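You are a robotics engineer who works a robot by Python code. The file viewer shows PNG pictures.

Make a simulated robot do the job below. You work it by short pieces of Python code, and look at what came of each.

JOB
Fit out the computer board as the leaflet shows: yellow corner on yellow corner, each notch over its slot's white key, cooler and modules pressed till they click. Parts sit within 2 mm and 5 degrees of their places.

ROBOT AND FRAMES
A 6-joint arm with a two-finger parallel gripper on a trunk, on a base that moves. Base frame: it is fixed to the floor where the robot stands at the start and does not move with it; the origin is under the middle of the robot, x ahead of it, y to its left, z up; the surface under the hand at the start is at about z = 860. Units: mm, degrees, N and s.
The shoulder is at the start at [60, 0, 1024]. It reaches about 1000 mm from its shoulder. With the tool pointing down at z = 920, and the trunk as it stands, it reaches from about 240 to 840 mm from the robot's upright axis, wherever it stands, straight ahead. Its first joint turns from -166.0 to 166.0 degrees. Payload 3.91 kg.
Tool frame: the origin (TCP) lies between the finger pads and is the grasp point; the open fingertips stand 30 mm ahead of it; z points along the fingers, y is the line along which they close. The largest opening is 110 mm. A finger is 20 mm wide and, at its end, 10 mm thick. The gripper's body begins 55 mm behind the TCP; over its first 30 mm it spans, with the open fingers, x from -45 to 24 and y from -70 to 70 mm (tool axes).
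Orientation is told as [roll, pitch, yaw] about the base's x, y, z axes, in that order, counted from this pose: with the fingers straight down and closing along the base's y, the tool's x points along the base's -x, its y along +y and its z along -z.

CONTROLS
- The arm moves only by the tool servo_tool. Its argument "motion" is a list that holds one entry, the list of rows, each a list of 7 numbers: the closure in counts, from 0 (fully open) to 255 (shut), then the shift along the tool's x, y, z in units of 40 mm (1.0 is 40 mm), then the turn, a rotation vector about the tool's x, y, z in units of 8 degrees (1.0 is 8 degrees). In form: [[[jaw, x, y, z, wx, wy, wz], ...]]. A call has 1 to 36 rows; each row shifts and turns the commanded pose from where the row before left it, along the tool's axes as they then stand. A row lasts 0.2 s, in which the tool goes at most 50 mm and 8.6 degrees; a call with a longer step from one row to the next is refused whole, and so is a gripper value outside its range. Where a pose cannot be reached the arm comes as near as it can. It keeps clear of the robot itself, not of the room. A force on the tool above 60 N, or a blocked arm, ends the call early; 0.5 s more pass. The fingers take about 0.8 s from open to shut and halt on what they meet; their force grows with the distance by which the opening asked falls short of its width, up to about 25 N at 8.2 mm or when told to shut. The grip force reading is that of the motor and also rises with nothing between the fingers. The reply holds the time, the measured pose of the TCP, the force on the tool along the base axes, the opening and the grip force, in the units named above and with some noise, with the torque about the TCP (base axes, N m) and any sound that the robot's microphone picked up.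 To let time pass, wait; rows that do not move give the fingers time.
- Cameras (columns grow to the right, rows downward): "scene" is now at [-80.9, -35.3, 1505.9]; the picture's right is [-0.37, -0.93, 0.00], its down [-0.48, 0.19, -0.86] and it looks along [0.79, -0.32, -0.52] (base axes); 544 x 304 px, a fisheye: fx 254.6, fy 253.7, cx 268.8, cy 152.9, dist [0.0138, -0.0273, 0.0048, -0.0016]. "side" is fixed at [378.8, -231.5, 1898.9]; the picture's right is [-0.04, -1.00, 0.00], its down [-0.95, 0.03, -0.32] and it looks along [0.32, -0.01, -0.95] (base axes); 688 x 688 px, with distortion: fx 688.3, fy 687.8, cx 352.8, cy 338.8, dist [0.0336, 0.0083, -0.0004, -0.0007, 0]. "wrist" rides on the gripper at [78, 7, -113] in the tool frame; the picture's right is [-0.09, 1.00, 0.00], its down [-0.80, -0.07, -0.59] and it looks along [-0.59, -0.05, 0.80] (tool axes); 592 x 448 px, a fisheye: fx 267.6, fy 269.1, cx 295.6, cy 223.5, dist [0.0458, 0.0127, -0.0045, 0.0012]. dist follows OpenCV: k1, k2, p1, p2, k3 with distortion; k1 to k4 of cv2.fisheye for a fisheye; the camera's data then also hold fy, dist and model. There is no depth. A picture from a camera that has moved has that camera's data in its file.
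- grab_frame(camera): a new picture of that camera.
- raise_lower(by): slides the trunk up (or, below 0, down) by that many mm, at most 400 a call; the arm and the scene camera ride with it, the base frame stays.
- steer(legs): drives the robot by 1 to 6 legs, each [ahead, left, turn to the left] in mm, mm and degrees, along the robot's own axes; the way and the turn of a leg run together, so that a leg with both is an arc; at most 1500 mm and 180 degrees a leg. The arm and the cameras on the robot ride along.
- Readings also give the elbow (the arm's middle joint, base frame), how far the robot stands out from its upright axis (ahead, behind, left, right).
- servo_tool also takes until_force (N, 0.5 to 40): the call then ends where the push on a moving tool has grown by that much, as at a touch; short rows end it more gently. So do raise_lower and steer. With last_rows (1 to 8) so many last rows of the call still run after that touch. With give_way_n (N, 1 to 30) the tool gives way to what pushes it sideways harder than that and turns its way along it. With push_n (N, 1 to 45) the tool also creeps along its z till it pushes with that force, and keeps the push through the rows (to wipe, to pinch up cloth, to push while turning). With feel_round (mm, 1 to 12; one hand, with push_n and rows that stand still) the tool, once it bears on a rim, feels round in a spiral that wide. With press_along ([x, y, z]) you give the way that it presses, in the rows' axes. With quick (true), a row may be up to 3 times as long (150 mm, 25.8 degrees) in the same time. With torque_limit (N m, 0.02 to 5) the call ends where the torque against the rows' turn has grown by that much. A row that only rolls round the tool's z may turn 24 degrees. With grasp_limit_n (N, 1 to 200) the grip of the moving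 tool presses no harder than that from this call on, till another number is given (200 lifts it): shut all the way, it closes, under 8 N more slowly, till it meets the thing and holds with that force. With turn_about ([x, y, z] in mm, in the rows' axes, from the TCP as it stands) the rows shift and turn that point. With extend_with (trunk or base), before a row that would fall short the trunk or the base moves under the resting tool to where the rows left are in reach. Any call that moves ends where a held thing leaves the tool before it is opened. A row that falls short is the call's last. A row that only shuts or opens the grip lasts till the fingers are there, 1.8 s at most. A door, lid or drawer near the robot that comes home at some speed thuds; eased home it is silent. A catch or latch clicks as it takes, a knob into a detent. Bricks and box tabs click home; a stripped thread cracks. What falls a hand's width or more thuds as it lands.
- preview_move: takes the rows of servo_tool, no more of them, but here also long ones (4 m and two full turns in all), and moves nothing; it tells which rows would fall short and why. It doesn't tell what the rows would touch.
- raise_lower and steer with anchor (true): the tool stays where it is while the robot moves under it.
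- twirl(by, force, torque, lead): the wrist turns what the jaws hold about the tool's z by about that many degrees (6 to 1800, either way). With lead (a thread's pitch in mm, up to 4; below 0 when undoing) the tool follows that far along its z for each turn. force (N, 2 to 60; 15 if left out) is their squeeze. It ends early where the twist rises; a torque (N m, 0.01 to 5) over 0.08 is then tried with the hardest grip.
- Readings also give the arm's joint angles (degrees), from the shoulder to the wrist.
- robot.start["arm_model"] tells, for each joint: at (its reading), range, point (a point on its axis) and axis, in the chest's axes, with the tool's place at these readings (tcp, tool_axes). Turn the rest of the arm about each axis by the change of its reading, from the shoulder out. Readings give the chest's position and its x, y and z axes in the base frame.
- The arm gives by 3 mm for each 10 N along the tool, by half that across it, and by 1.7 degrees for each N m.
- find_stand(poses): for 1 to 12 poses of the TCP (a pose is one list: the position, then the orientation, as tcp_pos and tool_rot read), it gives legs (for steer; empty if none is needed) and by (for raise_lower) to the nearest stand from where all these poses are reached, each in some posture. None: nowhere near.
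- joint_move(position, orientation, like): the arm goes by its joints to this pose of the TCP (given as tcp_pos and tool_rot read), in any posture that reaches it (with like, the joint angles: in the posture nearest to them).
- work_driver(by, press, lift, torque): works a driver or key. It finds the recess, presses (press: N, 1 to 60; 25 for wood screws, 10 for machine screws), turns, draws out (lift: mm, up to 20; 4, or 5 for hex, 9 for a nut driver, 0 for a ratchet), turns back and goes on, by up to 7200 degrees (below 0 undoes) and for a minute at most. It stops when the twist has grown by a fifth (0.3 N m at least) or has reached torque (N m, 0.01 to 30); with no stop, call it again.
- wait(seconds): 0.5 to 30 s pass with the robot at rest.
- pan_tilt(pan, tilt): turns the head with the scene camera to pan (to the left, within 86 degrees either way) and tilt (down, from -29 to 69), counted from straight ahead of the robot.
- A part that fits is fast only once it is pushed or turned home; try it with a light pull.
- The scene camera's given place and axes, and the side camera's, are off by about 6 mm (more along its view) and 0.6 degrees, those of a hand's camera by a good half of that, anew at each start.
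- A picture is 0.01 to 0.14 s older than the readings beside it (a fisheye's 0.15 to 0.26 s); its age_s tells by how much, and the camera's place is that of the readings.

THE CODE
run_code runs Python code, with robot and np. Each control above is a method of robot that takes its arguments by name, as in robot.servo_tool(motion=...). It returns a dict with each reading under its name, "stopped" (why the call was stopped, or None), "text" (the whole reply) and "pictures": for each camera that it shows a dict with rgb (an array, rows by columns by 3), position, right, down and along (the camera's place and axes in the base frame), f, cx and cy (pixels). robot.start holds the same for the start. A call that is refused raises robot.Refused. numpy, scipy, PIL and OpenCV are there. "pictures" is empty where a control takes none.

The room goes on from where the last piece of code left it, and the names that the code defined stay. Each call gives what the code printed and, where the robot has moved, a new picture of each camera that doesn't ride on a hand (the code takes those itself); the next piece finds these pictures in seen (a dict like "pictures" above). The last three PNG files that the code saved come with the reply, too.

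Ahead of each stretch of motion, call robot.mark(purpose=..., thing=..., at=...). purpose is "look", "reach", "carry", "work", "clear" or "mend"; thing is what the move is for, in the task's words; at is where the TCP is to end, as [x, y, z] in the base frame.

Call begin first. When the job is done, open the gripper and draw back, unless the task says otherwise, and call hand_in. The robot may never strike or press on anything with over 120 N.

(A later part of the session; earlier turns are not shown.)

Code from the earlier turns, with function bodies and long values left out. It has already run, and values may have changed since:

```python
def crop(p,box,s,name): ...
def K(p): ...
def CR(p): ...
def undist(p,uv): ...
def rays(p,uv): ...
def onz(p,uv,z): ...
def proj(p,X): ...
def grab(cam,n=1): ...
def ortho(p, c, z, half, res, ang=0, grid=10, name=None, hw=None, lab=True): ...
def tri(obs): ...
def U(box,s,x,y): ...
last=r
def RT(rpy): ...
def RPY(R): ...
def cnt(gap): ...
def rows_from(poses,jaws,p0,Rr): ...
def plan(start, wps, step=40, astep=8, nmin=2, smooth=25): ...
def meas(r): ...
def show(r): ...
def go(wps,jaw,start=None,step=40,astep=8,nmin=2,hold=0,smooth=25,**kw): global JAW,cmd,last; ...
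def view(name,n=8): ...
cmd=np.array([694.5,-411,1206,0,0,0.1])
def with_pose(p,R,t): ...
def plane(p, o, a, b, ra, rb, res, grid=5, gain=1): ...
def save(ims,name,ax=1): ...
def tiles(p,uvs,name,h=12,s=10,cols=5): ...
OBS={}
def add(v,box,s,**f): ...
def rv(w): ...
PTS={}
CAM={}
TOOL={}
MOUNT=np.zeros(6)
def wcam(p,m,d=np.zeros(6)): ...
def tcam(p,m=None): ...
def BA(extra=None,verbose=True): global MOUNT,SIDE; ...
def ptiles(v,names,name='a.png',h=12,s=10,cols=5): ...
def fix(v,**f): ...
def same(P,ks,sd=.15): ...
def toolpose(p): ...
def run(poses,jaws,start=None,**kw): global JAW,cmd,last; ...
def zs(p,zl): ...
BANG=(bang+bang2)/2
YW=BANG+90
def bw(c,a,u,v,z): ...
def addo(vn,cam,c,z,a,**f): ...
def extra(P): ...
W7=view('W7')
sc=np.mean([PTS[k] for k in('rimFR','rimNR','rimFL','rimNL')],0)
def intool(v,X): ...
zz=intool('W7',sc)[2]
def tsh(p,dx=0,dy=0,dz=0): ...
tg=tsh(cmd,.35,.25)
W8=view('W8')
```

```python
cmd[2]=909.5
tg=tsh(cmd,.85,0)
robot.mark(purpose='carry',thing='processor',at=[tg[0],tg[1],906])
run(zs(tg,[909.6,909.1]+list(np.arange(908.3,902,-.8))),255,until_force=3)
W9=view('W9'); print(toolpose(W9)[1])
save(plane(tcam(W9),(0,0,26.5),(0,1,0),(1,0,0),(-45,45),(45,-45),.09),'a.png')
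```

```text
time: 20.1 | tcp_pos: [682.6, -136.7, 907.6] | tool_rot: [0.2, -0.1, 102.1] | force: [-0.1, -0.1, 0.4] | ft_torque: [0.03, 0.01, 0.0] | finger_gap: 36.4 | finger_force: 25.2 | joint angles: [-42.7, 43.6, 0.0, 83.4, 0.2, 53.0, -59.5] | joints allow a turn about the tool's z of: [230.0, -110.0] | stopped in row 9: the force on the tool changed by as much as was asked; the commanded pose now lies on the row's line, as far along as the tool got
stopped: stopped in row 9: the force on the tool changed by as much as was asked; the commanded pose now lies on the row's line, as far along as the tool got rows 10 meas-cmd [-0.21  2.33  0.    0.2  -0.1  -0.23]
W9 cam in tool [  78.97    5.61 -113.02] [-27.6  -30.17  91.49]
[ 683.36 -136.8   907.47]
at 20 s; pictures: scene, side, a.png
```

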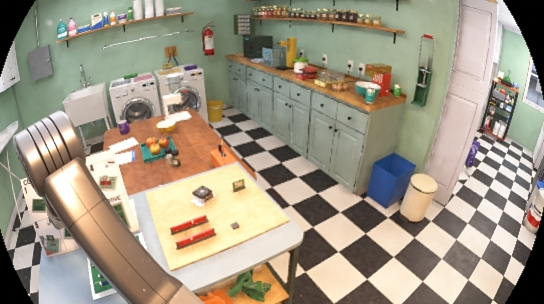

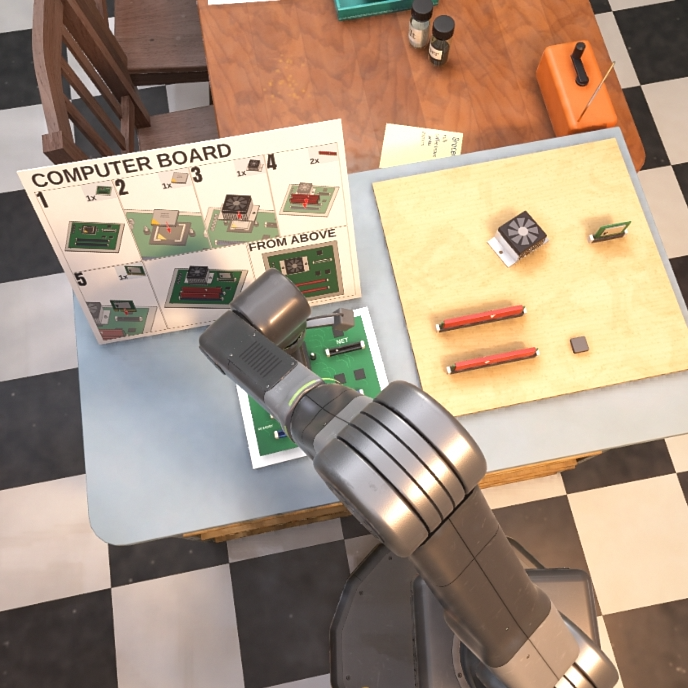

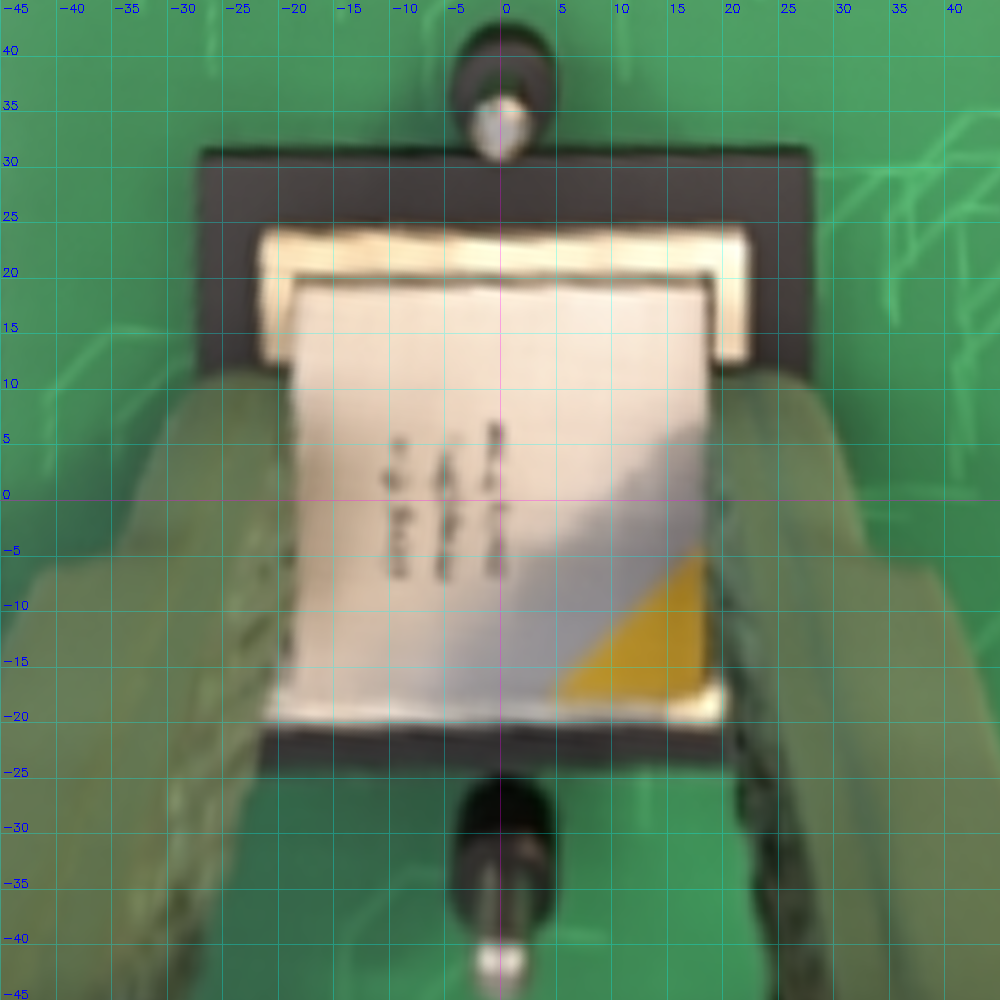

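```python
fix('W8',chL=(125,144),chF=(408,147),key1=(690,141),key2=(969,144),keyN=(1245,145),plFR=(131,425),plNR=(408,427),rimFR=(689,425),rimNR=(970,424))
cmd=np.array([682.9,-138.2,907.4,0,0,YW])
robot.mark(purpose='clear',thing='processor',at=[cmd[0],cmd[1],907])
run([cmd],cnt(47))
robot.mark(purpose='reach',thing='cooler',at=[879,-512,990])
ps=plan(cmd,[[cmd[0],cmd[1],965,0,0,YW],[735,-270,1000,0,0,110],[879,-512,990,0,0,123.3]],step=42)
run([np.r_[q,RPY(Q)] for q,Q in ps],[cnt(47)]*2+[cnt(80)]*(len(ps)-2))
W10=view('W10'); crop(W10,(0,0,592,300),2.4,'a.png')
c10=wcam(W10,MOUNT)
save([ortho(c10,(879,-512),869.7,55,.16,123.3,5,hw=45),ortho(c10,(879,-512),908.4,55,.16,123.3,5,hw=45)],'b.png')
S1=grab('side',6); S1c=with_pose(S1,CR(CAM['S']),CAM['S']['position'])
ortho(S1c,sc,878,50,.14,BANG,0,'c.png')
```

```text
time: 20.9 | tcp_pos: [682.9, -138.7, 907.9] | tool_rot: [0.2, -0.1, 102.1] | force: [-0.5, 0.2, -1.4] | mean force: [0.11, 0.08, -0.05] | ft_torque: [0.0, 0.03, 0.0] | finger_gap: 47.3 | finger_force: 0.0 | joint angles: [-42.7, 43.6, 0.0, 83.5, 0.2, 53.0, -59.5] | joints allow a turn about the tool's z of: [230.0, -110.0]
stopped: None rows 1 meas-cmd [ 0.   -0.5   0.5   0.2  -0.1  -0.23]
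time: 24.2 | tcp_pos: [877.7, -514.6, 987.2] | tool_rot: [0.2, -0.1, 123.2] | force: [-0.3, 0.9, -0.5] | ft_torque: [-0.01, 0.03, -0.01] | finger_gap: 80.3 | finger_force: 0.1 | joint angles: [0.6, 48.6, 0.0, 58.2, 0.1, 73.4, -123.8] | joints allow a turn about the tool's z of: [290.0, -40.0]
stopped: None rows 14 meas-cmd [-1.3 -2.6 -2.8  0.2 -0.1 -0.1]
W10 cam in tool [  77.65    6.53 -114.51] [-27.71 -30.16  91.37]
at 24 s; pictures: scene, side, a.png, b.png, c.png
```

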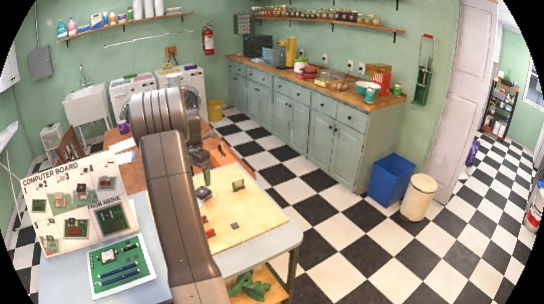

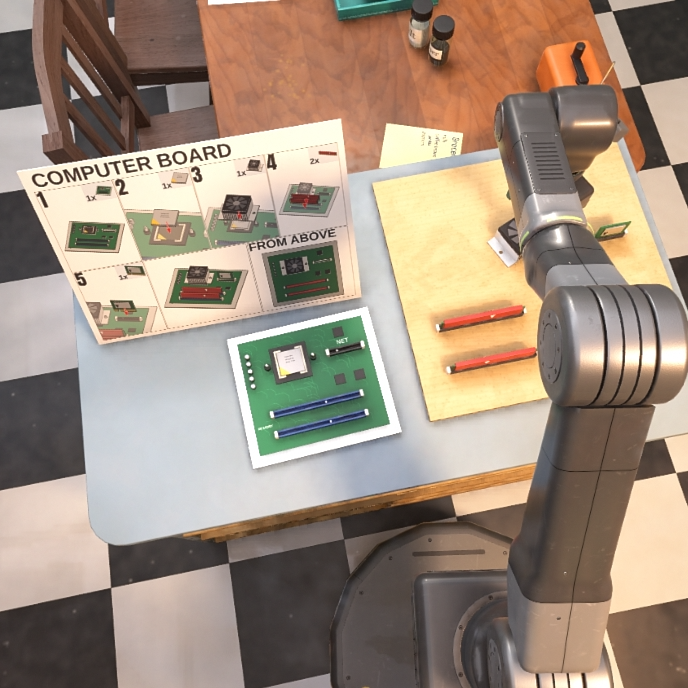

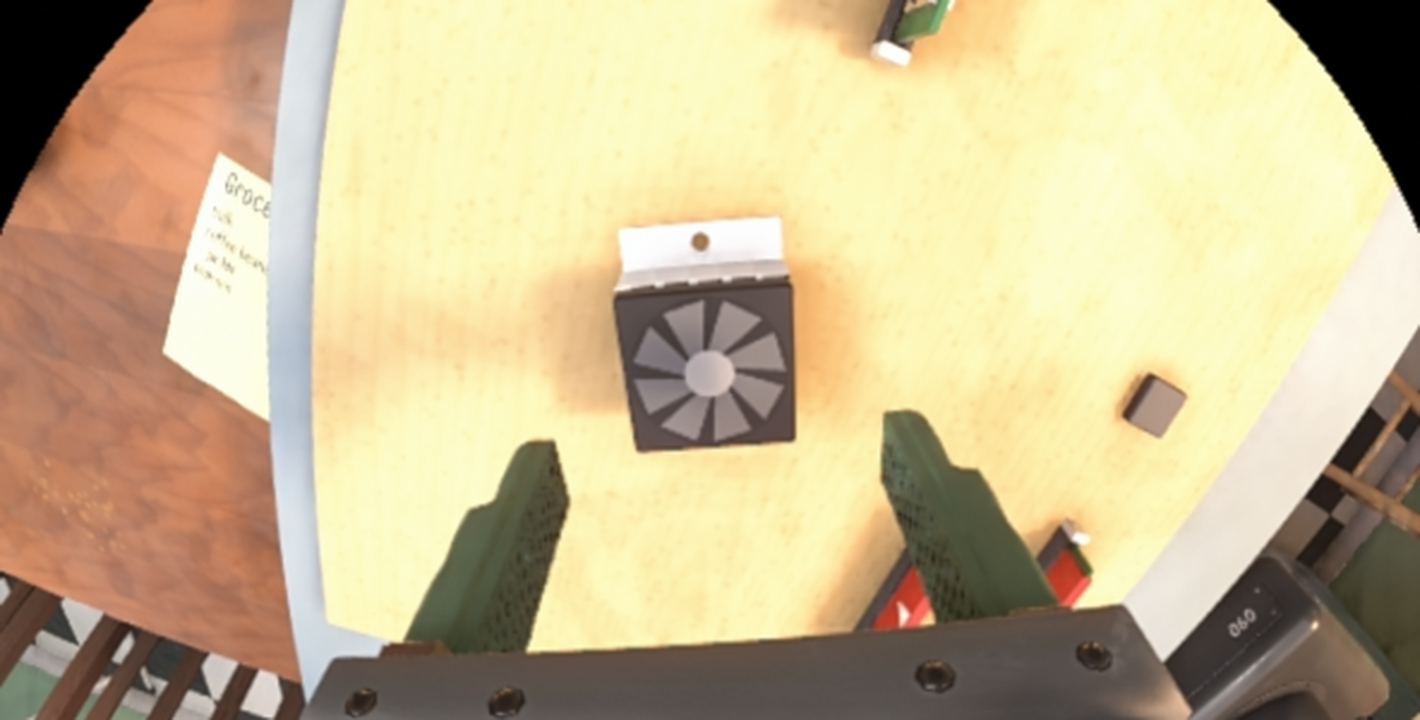

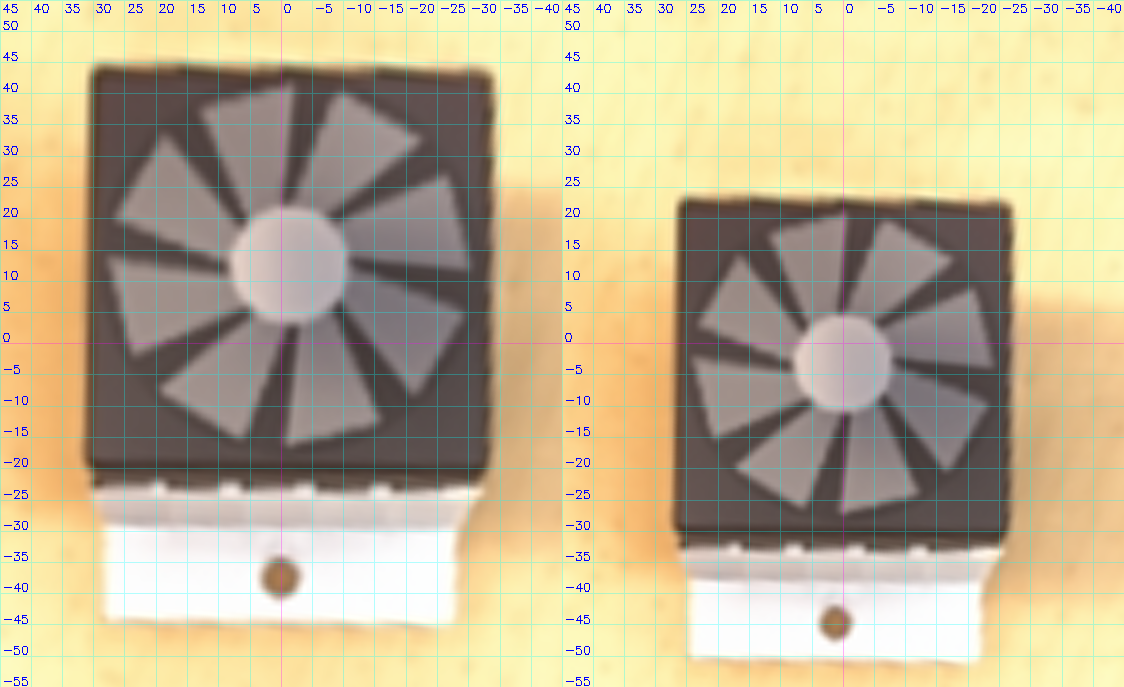

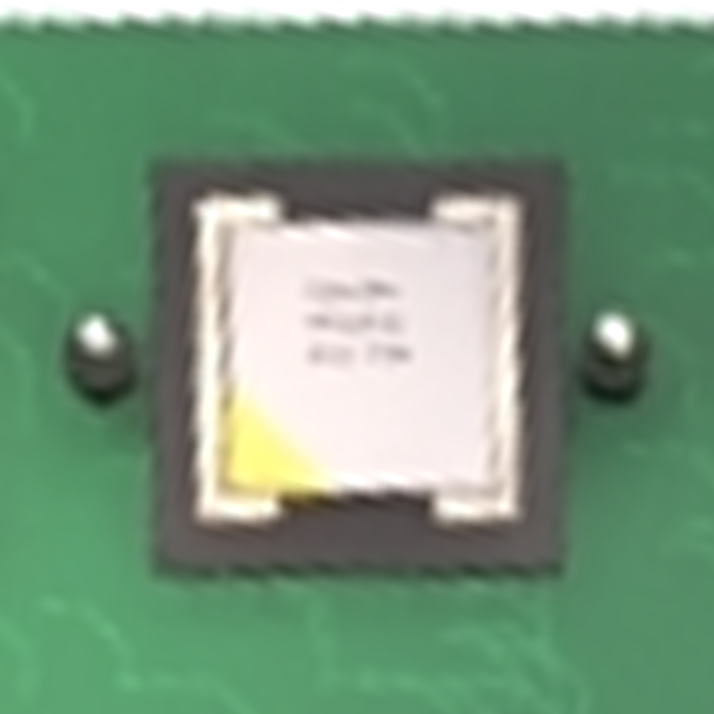

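```python
addo('W10',c10,(879,-512),908.4,123.3,hub=(-3.2,0.1),fanW=(23.4,26.5),fanN=(22.6,-27.3),fanS=(-29.6,27.2),fanE=(-30.6,-26.7))
addo('W10',c10,(879,-512),869.7,123.3,hole2=(-37.5,0.1),fl2N=(-44.3,28.3),fl2F=(-45.3,-27.8))
add('W10',(0,0),2.4,blk=(1159,406),shFL=(326,624))
add('W1',(170,15),5.5,fanW=(459,957),fanN=(568,1070),fanE=(450,1160),fanS=(341,1053))
add('S',(420,190),5,fanN=(397,184),fanE=(528,103),fanS=(636,230),fanW=(505,317))
add('W2',(200,160),6.5,fanW=(457,585),fanN=(802,652))
for v in('W6','W7'):
    for k in('c1L','c1R','c2L','c2R','cNL'): OBS[v].pop(k,None)
ex0=extra
def extra(P):
    r=ex0(P)+same(P,['fanN','fanS','fanE','fanW'])
    c=np.mean([P[k] for k in['fanN','fanS','fanE','fanW']],0); r+=list((c-P['hub'])[:2]/.2)+[(P['hub'][2]-c[2]-.5)/.7]
    return r
BA(extra,verbose=('fan','hub','hole','fl','sh','blk','rim'))
zf=PTS['hole'][2]
q=onz(CAM['W10'],[OBS['W10'][k] for k in('hole2','fl2N','fl2F')],zf); print(q,(q[0]+PTS['hole'])/2,np.linalg.norm(q[0]-PTS['hole']))
ang=lambda d: np.degrees(np.arctan2(d[1],d[0]))
print(ang(PTS['hole']-q[0]),ang(q[2]-q[1])+90,ang(PTS['fanN']+PTS['fanW']-PTS['fanS']-PTS['fanE']))
save(plane(CAM['W2'],PTS['hub']+27*np.array([np.cos(np.radians(122.5)),np.sin(np.radians(122.5)),0])-[0,0,PTS['hub'][2]],(np.cos(np.radians(32.5)),np.sin(np.radians(32.5)),0),(0,0,1),(40,-40),(920,855),.1),'a.png')
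```

```text
cost 181.99540051339363 244 mount [ 0.49 -2.35  3.63  0.01 -0.1   0.26] sd [0.35 0.24 0.42 0.06 0.09 0.08] side [ 2.38  4.41 -2.24  0.09  0.24  0.29]
W1 d [ 0.28  0.04  0.96  0.02 -0.08 -0.03] tool [ 694.53 -410.88 1206.87    0.02   -0.02    0.01]
W2 d [-0.    0.37 -0.28  0.02 -0.   -0.02] tool [ 789.62 -416.38  989.73   -0.2     0.02  -37.93]
W0 d [-0.43  0.3  -0.18 -0.    0.05  0.07] tool [ 497.08   32.77 1206.14    0.02    0.08    0.14]
W3 d [ 0.11 -0.09 -0.37 -0.01  0.05  0.02] tool [ 785.58 -408.27  922.52    0.16    0.33  -37.09]
W6 d [-0.33 -0.32  0.04 -0.    0.02  0.04] tool [ 682.36 -138.68  995.01    0.17   -0.05  102.23]
W4 d [-0.14  0.19  0.09 -0.   -0.    0.  ] tool [ 786.88 -408.11  898.95    0.14    0.33  -37.09]
W7 d [ 0.83 -0.07 -0.08  0.   -0.01  0.02] tool [ 683.01 -137.1   913.11    0.27   -0.15  102.09]
W8 d [-0.52 -0.42 -0.05 -0.01  0.01 -0.02] tool [ 682.76 -137.41  909.58    0.31   -0.14  102.14]
W10 d [-0.19  0.23 -0.22 -0.   -0.   -0.05] tool [ 877.36 -513.89  987.64    0.27   -0.19  123.33]
 bad W1 [('fanW', array([-0.6,  2. ])), ('fanN', array([-0.4,  1.9]))]
 bad W2 [('shFL', array([ 1.1, -0.2]))]
 bad W0 [('shNL', array([-0.7,  1.3]))]
blk [ 697.44 -589.39  872.48] [0.44 0.5  0.69]
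fanE [ 917.77 -521.12  903.09] [0.45 0.43 0.65]
fanN [ 888.54 -475.26  903.15] [0.41 0.39 0.63]
fanS [ 870.87 -550.52  903.06] [0.44 0.42 0.64]
fanW [ 841.74 -504.71  903.1 ] [0.39 0.38 0.63]
flF [ 880.23 -461.73  869.03] [0.93 0.6  1.47]
flN [ 833.89 -492.05  869.01] [0.74 0.69 1.47]
hole [ 860.69 -482.84  869.03] [0.84 0.66 1.47]
hub [ 879.75 -512.95  904.3 ] [0.39 0.37 0.73]
rimFL [ 698.47 -113.44  876.44] [0.55 0.61 0.94]
rimFR [ 707.28 -153.81  876.44] [0.31 0.43 0.94]
rimNL [ 658.09 -122.22  876.44] [0.53 0.59 0.94]
rimNR [ 666.69 -162.72  876.45] [0.32 0.39 0.93]
shFL [ 998.67 -277.81  867.47] [0.67 0.51 0.79]
shNL [ 585.5  -348.26  867.39] [0.5  0.5  0.81]
[[ 899.18 -543.07  869.03]
 [ 879.28 -564.24  869.03]
 [ 926.83 -534.3   869.03]] [ 879.93 -512.96  869.03] 71.48337629709816
122.5783718299142 122.19867499835166 122.4883964982834
at 24 s; pictures: a.png
```

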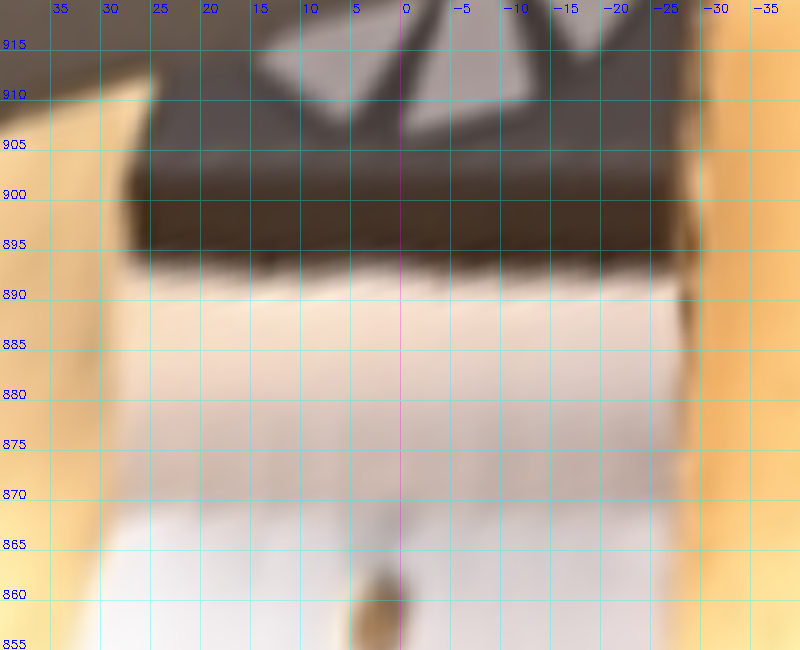

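```python
OBS['W1'].pop('fanW');OBS['W1'].pop('fanN')
cmd=np.array([877.9,-514.2,987.6,0,0,123.3])
robot.mark(purpose='reach',thing='cooler',at=[879.8,-513,910])
go([[879.8,-513,960,0,0,122.45],[879.8,-513,910,0,0,122.45]],cnt(70),step=22)
W11=view('W11'); print(toolpose(W11)[1])
save([plane(tcam(W11),(0,0,7),(0,1,0),(1,0,0),(-45,45),(55,-35),.14),plane(tcam(W11),(0,0,40),(0,1,0),(1,0,0),(-45,45),(55,-35),.14)],'a.png')
```

```text
time: 25.8 | tcp_pos: [879.4, -512.1, 912.2] | tool_rot: [0.1, 0.1, 122.4] | force: [-0.5, 0.3, 0.8] | ft_torque: [0.0, -0.01, 0.02] | finger_gap: 70.4 | finger_force: 0.1 | joint angles: [0.3, 53.8, 0.0, 61.9, -0.1, 64.4, -122.7] | joints allow a turn about the tool's z of: [290.0, -50.0]
rows 6 meas-cmd [-0.4   0.9   2.2   0.1   0.1  -0.05] chest [199.5, -443.4, 1024.6] []
W11 cam in tool [  78.88    6.66 -113.15] [-27.68 -30.15  91.49]
[ 879.6  -512.18  912.16]
at 26 s; pictures: scene, side, a.png
```

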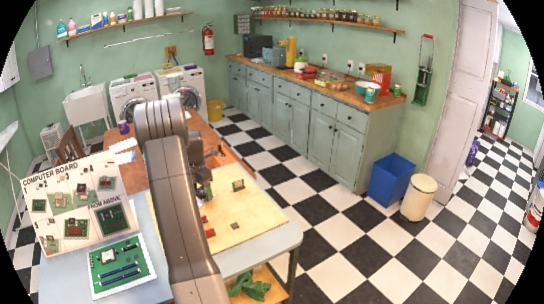

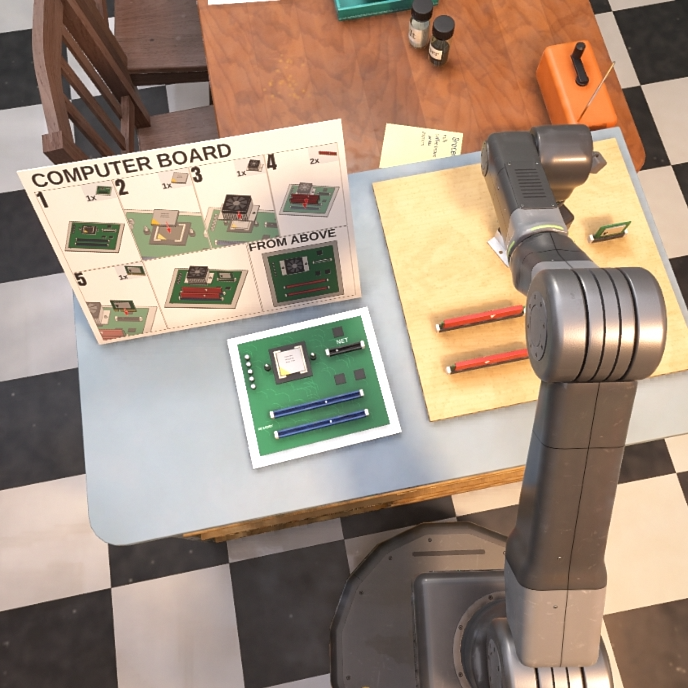

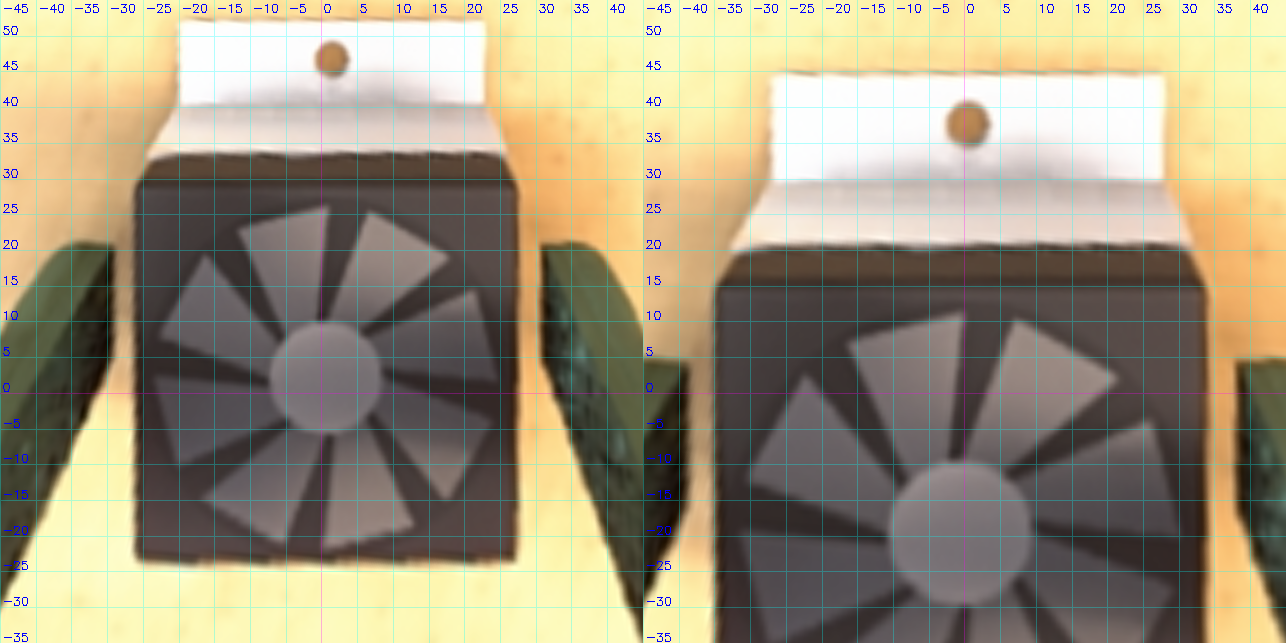

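```python
robot.mark(purpose='reach',thing='cooler',at=list(cmd[:3]))
run([cmd],255)
assert 50<last['finger_gap']<58
W12=view('W12')
cmd=np.array([879.7,-512.7,911.2,0,0,122.45])
sc=np.mean([PTS[k] for k in('rimFR','rimNR','rimFL','rimNL')],0)
tg=tsh([sc[0],sc[1],945,0,0,YW],-1.0,0); print(tg)
robot.mark(purpose='carry',thing='cooler',at=list(tg[:3]))
go([[cmd[0],cmd[1],985,0,0,122.45],[tg[0],tg[1],990,0,0,YW],tg],255,step=35)
W13=view('W13'); print(toolpose(W13)[1]); crop(W13,(0,0,592,300),2.4,'a.png')
save(plane(tcam(W13),(0,0,42),(0,1,0),(1,0,0),(-35,35),(60,15),.06),'b.png')
ptiles('W13',['chL','chF','chR','key1','key2','keyN','gNL','wNL'],'c.png',h=20,s=7,cols=4)
```

```text
time: 26.9 | tcp_pos: [879.4, -512.4, 913.0] | tool_rot: [0.2, 0.0, 122.4] | force: [-0.3, 1.3, 3.0] | mean force: [-0.02, 0.36, 1.11] | ft_torque: [-0.01, -0.22, -0.03] | finger_gap: 55.8 | finger_force: 25.3 | joint angles: [0.4, 53.7, 0.0, 61.9, 0.0, 64.5, -122.7] | joints allow a turn about the tool's z of: [290.0, -50.0]
stopped: None rows 1 meas-cmd [-0.4   0.6   3.    0.2   0.   -0.05]
W12 cam in tool [  78.42    7.28 -112.68] [-27.6  -30.15  91.46]
[ 682.42 -137.07  945.      0.      0.    102.33]
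time: 31.1 | tcp_pos: [682.4, -136.2, 946.6] | tool_rot: [-0.2, 0.0, 102.5] | force: [0.2, 0.7, -0.4] | ft_torque: [0.01, 0.04, 0.01] | finger_gap: 55.8 | finger_force: 25.1 | joint angles: [-42.9, 40.3, 0.0, 81.8, 0.0, 57.7, -59.5] | joints allow a turn about the tool's z of: [230.0, -110.0]
rows 18 meas-cmd [-0.02  0.87  1.6  -0.2   0.    0.17] chest [198.0, -442.0, 1024.8] []
W13 cam in tool [  77.49    4.91 -112.02] [-27.62 -30.15  91.46]
[ 683.31 -135.5   945.97]
at 31 s; pictures: scene, side, a.png, b.png, c.png
```

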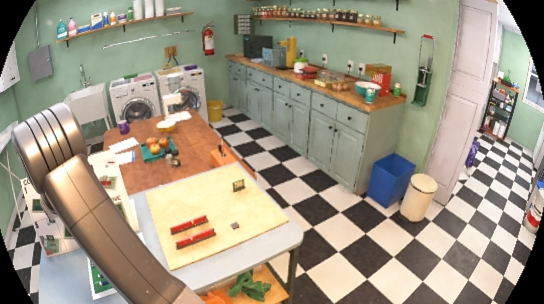

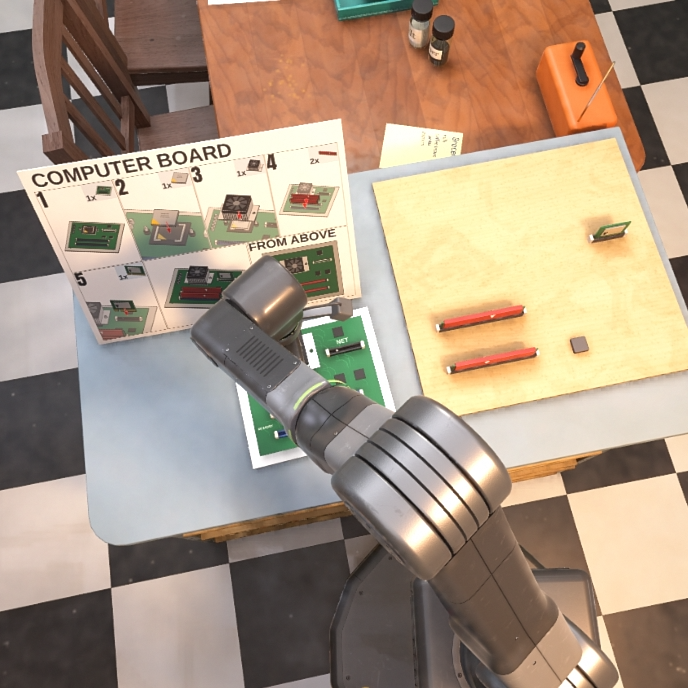

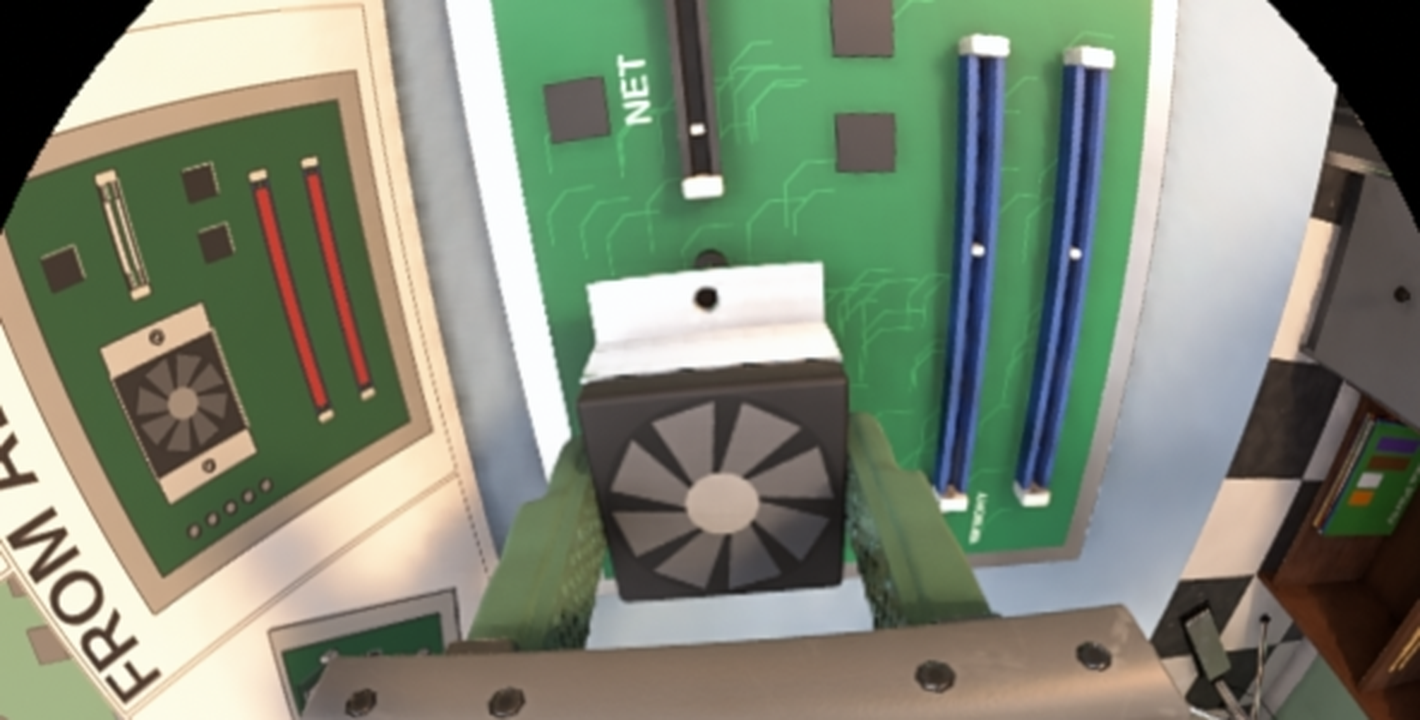

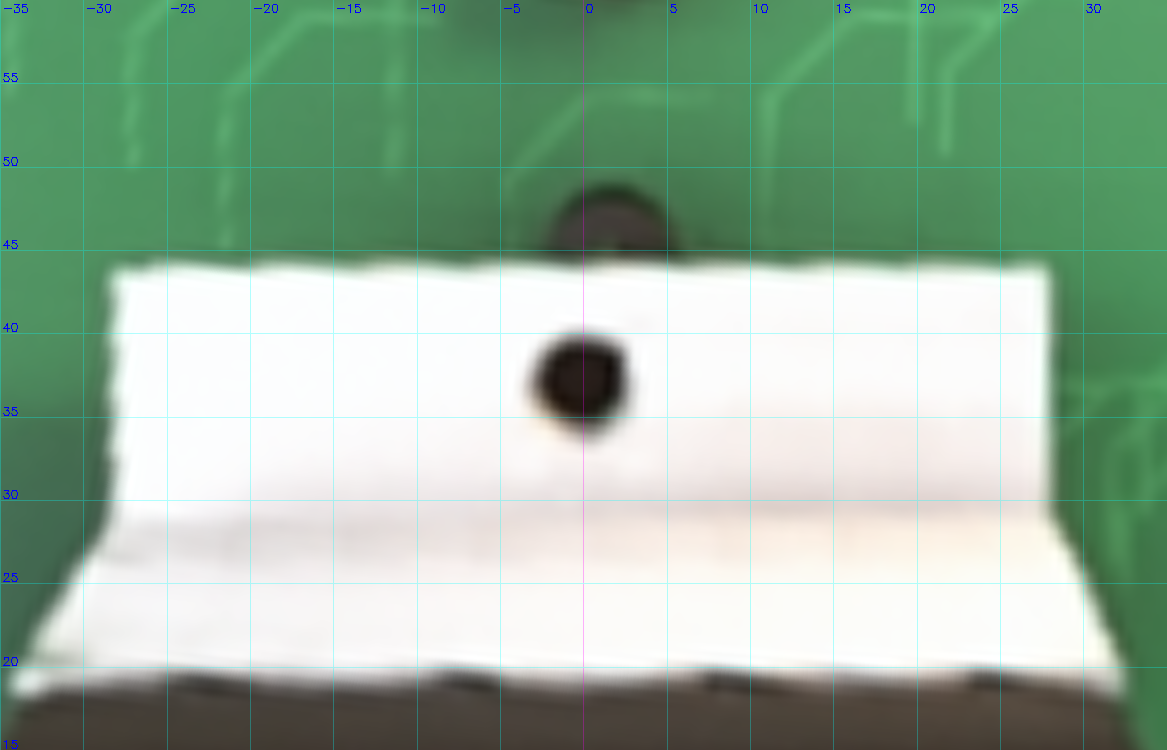

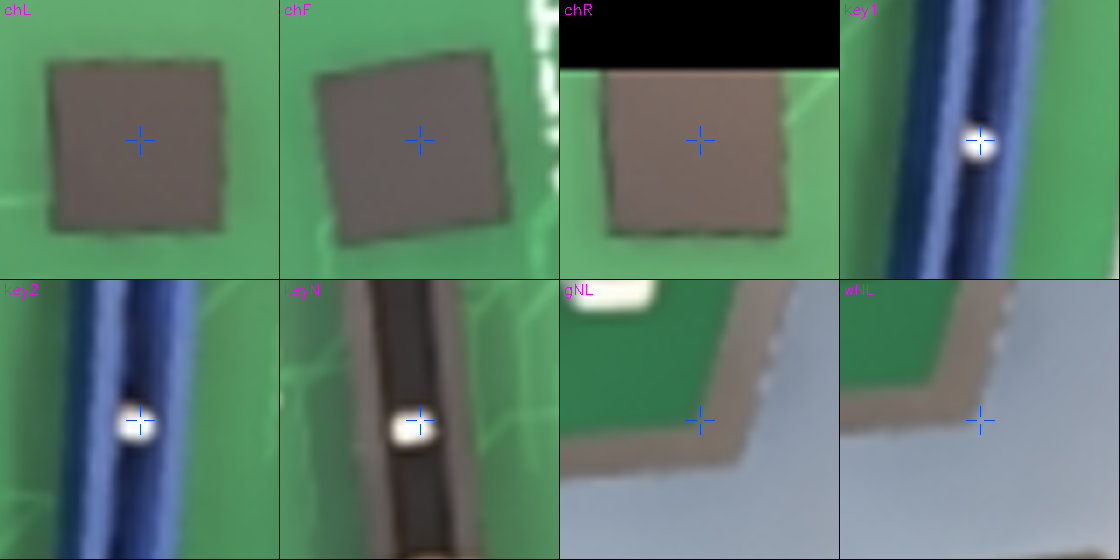

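```python
fix('W13',chL=(135,147),chF=(413,150),key1=(979,144),key2=(135,424),keyN=(413,427),gNL=(696,424),wNL=(977,419))
BA(extra,verbose=('pin','rim'))
sc=np.mean([PTS[k] for k in('rimFR','rimNR','rimFL','rimNL')],0)
for k in('pinL','pinR'): print(k,intool('W13',PTS[k]))
print(intool('W13',bw(sc,BANG,0,36,888)),intool('W13',bw(sc,BANG,0,-36,888)))
save([plane(tcam(W13),(0,0,9),(0,1,0),(1,0,0),(-32,32),(35,-30),.1),plane(tcam(W13),(0,0,intool('W13',[690,-173,872])[2]),(0,1,0),(1,0,0),(-32,32),(70,5),.1)],'a.png')
```

```text
cost 152.20736306469408 254 mount [ 0.55 -2.33  3.6  -0.   -0.11  0.28] sd [0.34 0.24 0.41 0.06 0.09 0.08] side [ 1.73  5.02 -2.1   0.07  0.21  0.26]
W1 d [ 0.25  0.09  0.8   0.03 -0.07 -0.03] tool [ 694.5  -410.83 1206.71    0.02   -0.01    0.02]
W2 d [-0.02  0.36 -0.13  0.02 -0.01 -0.02] tool [ 789.6  -416.39  989.88   -0.2     0.01  -37.93]
W0 d [-0.43  0.44 -0.15 -0.01  0.04  0.09] tool [ 497.09   32.91 1206.18    0.02    0.08    0.16]
W3 d [ 0.13 -0.09 -0.37 -0.01  0.05  0.02] tool [ 785.6  -408.28  922.52    0.16    0.33  -37.09]
W6 d [-0.27 -0.16  0.05 -0.    0.01  0.05] tool [ 682.42 -138.53  995.02    0.16   -0.04  102.24]
W4 d [-0.12  0.19  0.1  -0.   -0.    0.  ] tool [ 786.9  -408.11  898.97    0.14    0.33  -37.09]
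W7 d [ 0.9   0.1  -0.    0.   -0.01  0.03] tool [ 683.07 -136.93  913.18    0.27   -0.15  102.1 ]
W8 d [-0.46 -0.25  0.03 -0.01  0.01 -0.  ] tool [ 682.83 -137.24  909.66    0.31   -0.14  102.15]
W10 d [-0.11  0.17 -0.27 -0.   -0.01 -0.06] tool [ 877.45 -513.95  987.6     0.27   -0.19  123.32]
W13 d [-0.26 -0.49 -0.13  0.    0.01 -0.05] tool [ 683.05 -135.99  945.84   -0.13   -0.03  102.54]
 bad W2 [('shFL', array([ 1. , -0.2]))]
 bad W0 [('shNL', array([-0.7,  1.3]))]
pinL [ 675.04 -102.73  888.13] [0.56 0.66 1.23]
pinR [ 690.35 -173.02  888.12] [0.34 0.43 1.23]
rimFL [ 698.53 -113.31  876.5 ] [0.54 0.6  0.93]
rimFR [ 707.34 -153.66  876.49] [0.29 0.42 0.93]
rimNL [ 658.13 -122.07  876.49] [0.52 0.58 0.93]
rimNR [ 666.73 -162.56  876.5 ] [0.3  0.38 0.93]
pinL [-34.18   0.74  57.72]
pinR [37.75  1.05 57.71]
[-34.19   0.78  57.86] [37.81  1.04 57.82]
at 31 s; pictures: a.png
```

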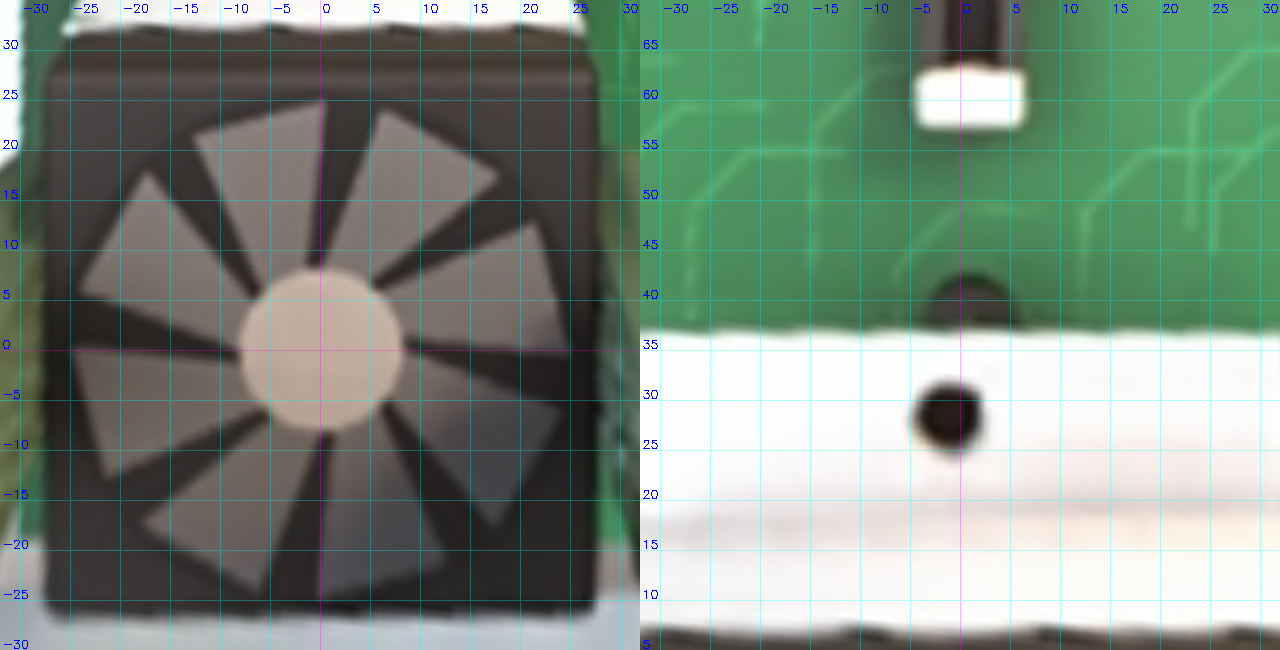

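```python
cmd[2]=945.8
tg=tsh(cmd,.8,.95); tg[5]-=.25
robot.mark(purpose='carry',thing='cooler',at=[tg[0],tg[1],925])
run(zs(tg,[943,940,937.5]+list(np.arange(936,918,-1.5))),255,until_force=5)
W14=view('W14'); print(toolpose(W14)[1])
save(plane(tcam(W14),(0,0,42),(0,1,0),(1,0,0),(-35,35),(60,15),.06),'b.png')
```

```text
time: 33.4 | tcp_pos: [682.1, -137.8, 932.8] | tool_rot: [0.0, 0.1, 102.1] | force: [-0.5, -0.6, -1.2] | ft_torque: [-0.01, 0.02, 0.03] | finger_gap: 55.8 | finger_force: 24.5 | joint angles: [-42.9, 41.4, 0.0, 82.4, -0.1, 56.2, -59.1] | joints allow a turn about the tool's z of: [230.0, -110.0] | stopped in row 9: the force on the tool changed by as much as was asked; the commanded pose now lies on the row's line, as far along as the tool got
stopped: stopped in row 9: the force on the tool changed by as much as was asked; the commanded pose now lies on the row's line, as far along as the tool got rows 15 meas-cmd [0.44 0.26 0.   0.   0.1  0.02]
W14 cam in tool [  77.29    5.79 -111.47] [-27.68 -30.13  91.47]
[ 682.5  -137.09  931.91]
at 33 s; pictures: scene, side, b.png
```

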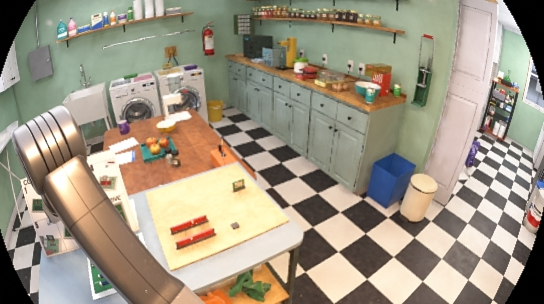

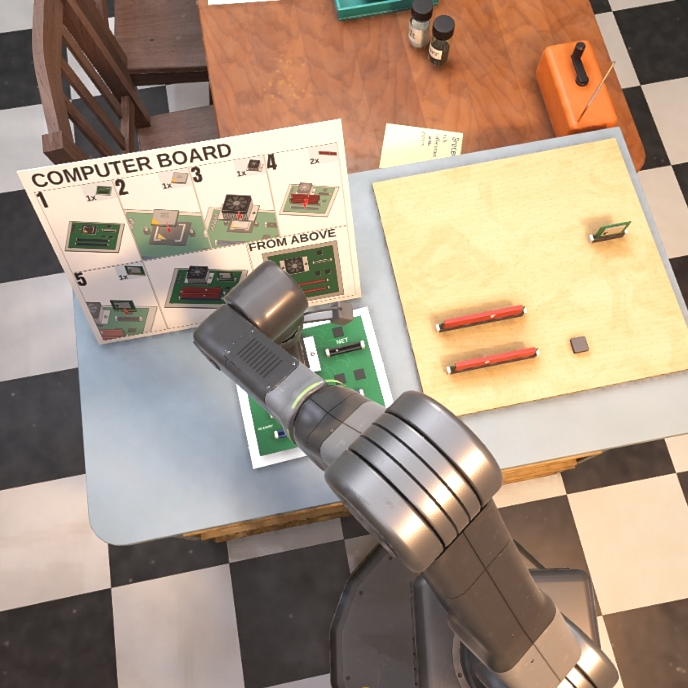

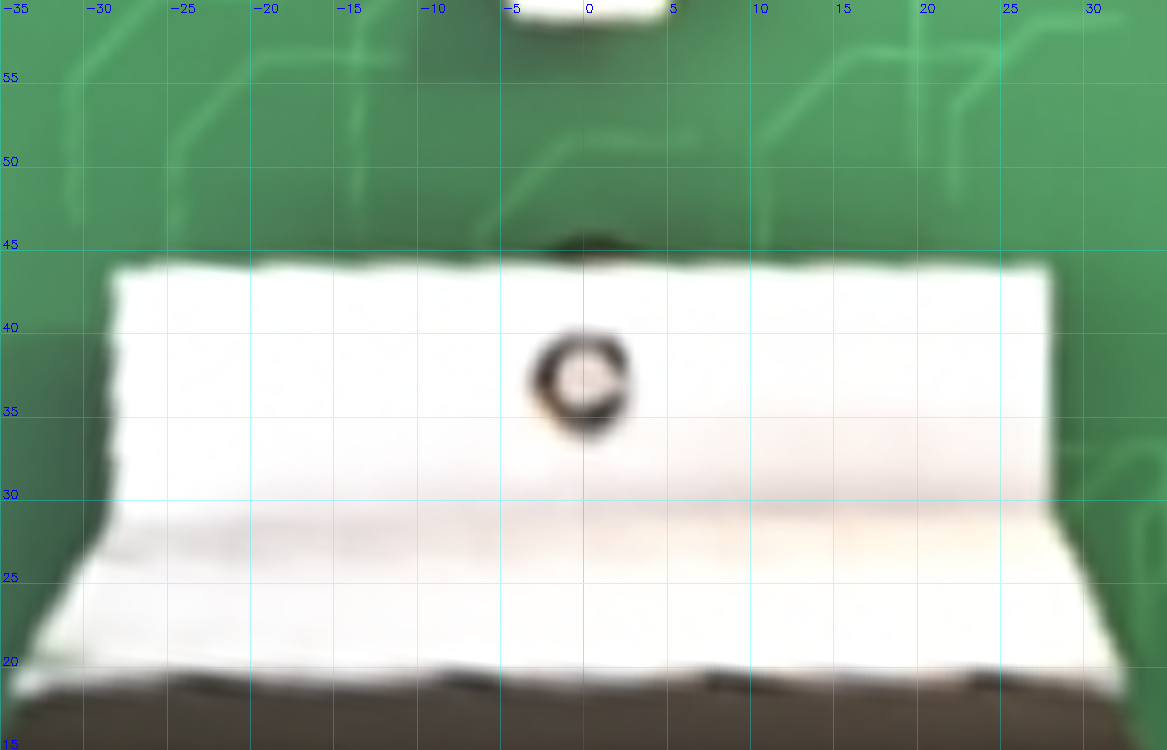

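```python
cmd[2]=932
tg=tsh(cmd,0,.4)
robot.mark(purpose='work',thing='cooler',at=[tg[0],tg[1],923])
run(zs(tg,list(np.arange(931,916,-1.5))),255,until_force=14)
W15=view('W15'); print(toolpose(W15)[1])
save(plane(tcam(W15),(0,0,42),(0,1,0),(1,0,0),(-35,35),(60,15),.06),'b.png')
```

```text
time: 36.0 | tcp_pos: [681.0, -136.6, 926.3] | tool_rot: [0.1, 0.0, 102.1] | force: [1.0, -1.9, -0.1] | ft_torque: [0.01, 0.09, 0.06] | finger_gap: 55.8 | finger_force: 25.0 | joint angles: [-42.9, 41.9, 0.0, 82.8, 0.0, 55.3, -59.1] | joints allow a turn about the tool's z of: [230.0, -110.0] | heard: snap | stopped in row 10: the force on the tool changed by as much as was asked; the commanded pose now lies on the row's line, as far along as the tool got
stopped: stopped in row 10: the force on the tool changed by as much as was asked; the commanded pose now lies on the row's line, as far along as the tool got rows 10 meas-cmd [-0.27  1.54  0.    0.1   0.    0.02]
W15 cam in tool [  79.04    5.99 -112.79] [-27.57 -30.16  91.53]
[ 681.61 -136.81  926.04]
at 36 s; pictures: scene, side, b.png
```

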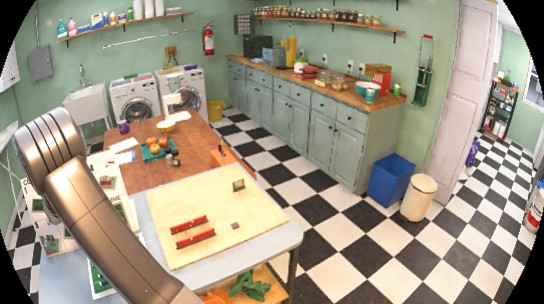

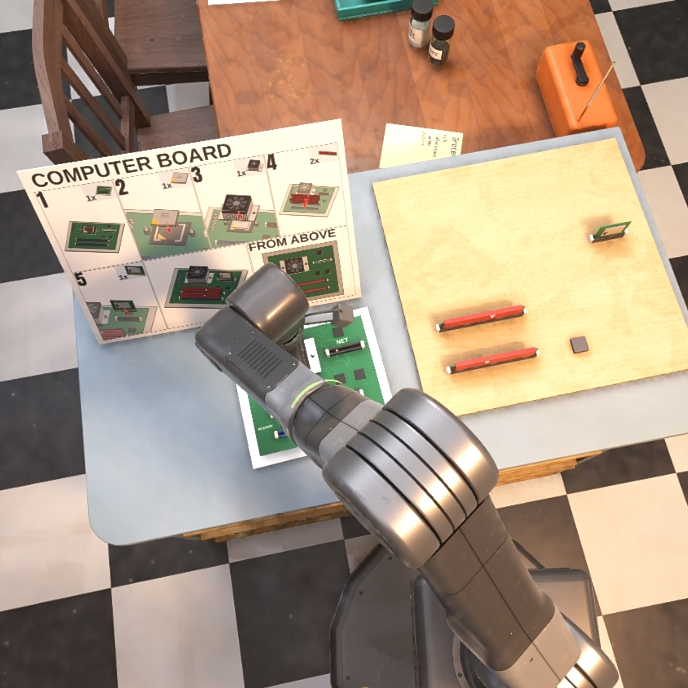

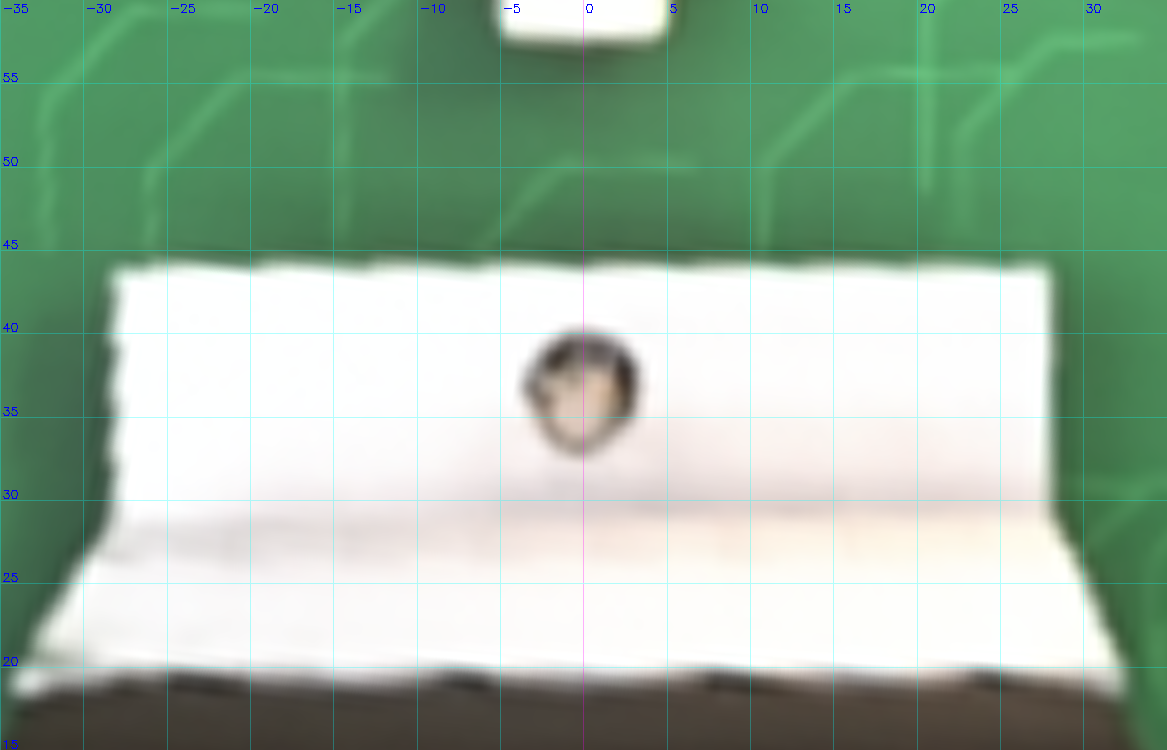

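```python
cmd[2]=926.; z0=926.
robot.mark(purpose='work',thing='cooler',at=[cmd[0],cmd[1],925.5])
run(zs(cmd,[z0-2,z0-4,z0-5.5,z0-6.5,z0-6.5,z0-6.5]),255)
W16=view('W16'); print(toolpose(W16)[1])
run(zs(cmd,[z0-3,z0,z0+1.3,z0+2.2,z0+2.2,z0+2.2]),255)
W17=view('W17'); print(toolpose(W17)[1])
save([plane(tcam(w),(0,0,42),(0,1,0),(1,0,0),(-35,35),(62,25),.08) for w in(W16,W17)],'b.png',0)
```

```text
time: 37.3 | tcp_pos: [681.0, -136.6, 926.2] | tool_rot: [0.0, 0.0, 102.1] | force: [1.0, -1.7, 16.6] | mean force: [0.98, -2.59, 15.93] | ft_torque: [-0.11, 0.16, 0.01] | finger_gap: 55.8 | finger_force: 24.8 | joint angles: [-42.9, 42.1, 0.0, 82.6, 0.0, 55.2, -59.1] | joints allow a turn about the tool's z of: [230.0, -110.0]
stopped: None rows 6 meas-cmd [-0.27  1.54  6.7   0.    0.    0.02]
W16 cam in tool [  79.      5.99 -112.8 ] [-27.58 -30.15  91.54]
[ 681.59 -136.79  925.94]
time: 38.6 | tcp_pos: [681.0, -136.6, 926.2] | tool_rot: [0.0, 0.0, 102.1] | force: [2.9, -1.5, -6.3] | mean force: [2.31, -1.73, -5.3] | ft_torque: [-0.01, 0.0, 0.06] | finger_gap: 55.8 | finger_force: 25.1 | joint angles: [-42.9, 41.9, 0.0, 82.9, 0.0, 55.1, -59.1] | joints allow a turn about the tool's z of: [230.0, -110.0]
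stopped: None rows 6 meas-cmd [-0.27  1.54 -2.    0.    0.    0.02]
W17 cam in tool [  79.      5.99 -112.8 ] [-27.59 -30.14  91.54]
[ 681.58 -136.79  925.94]
at 39 s; pictures: scene, side, b.png
```

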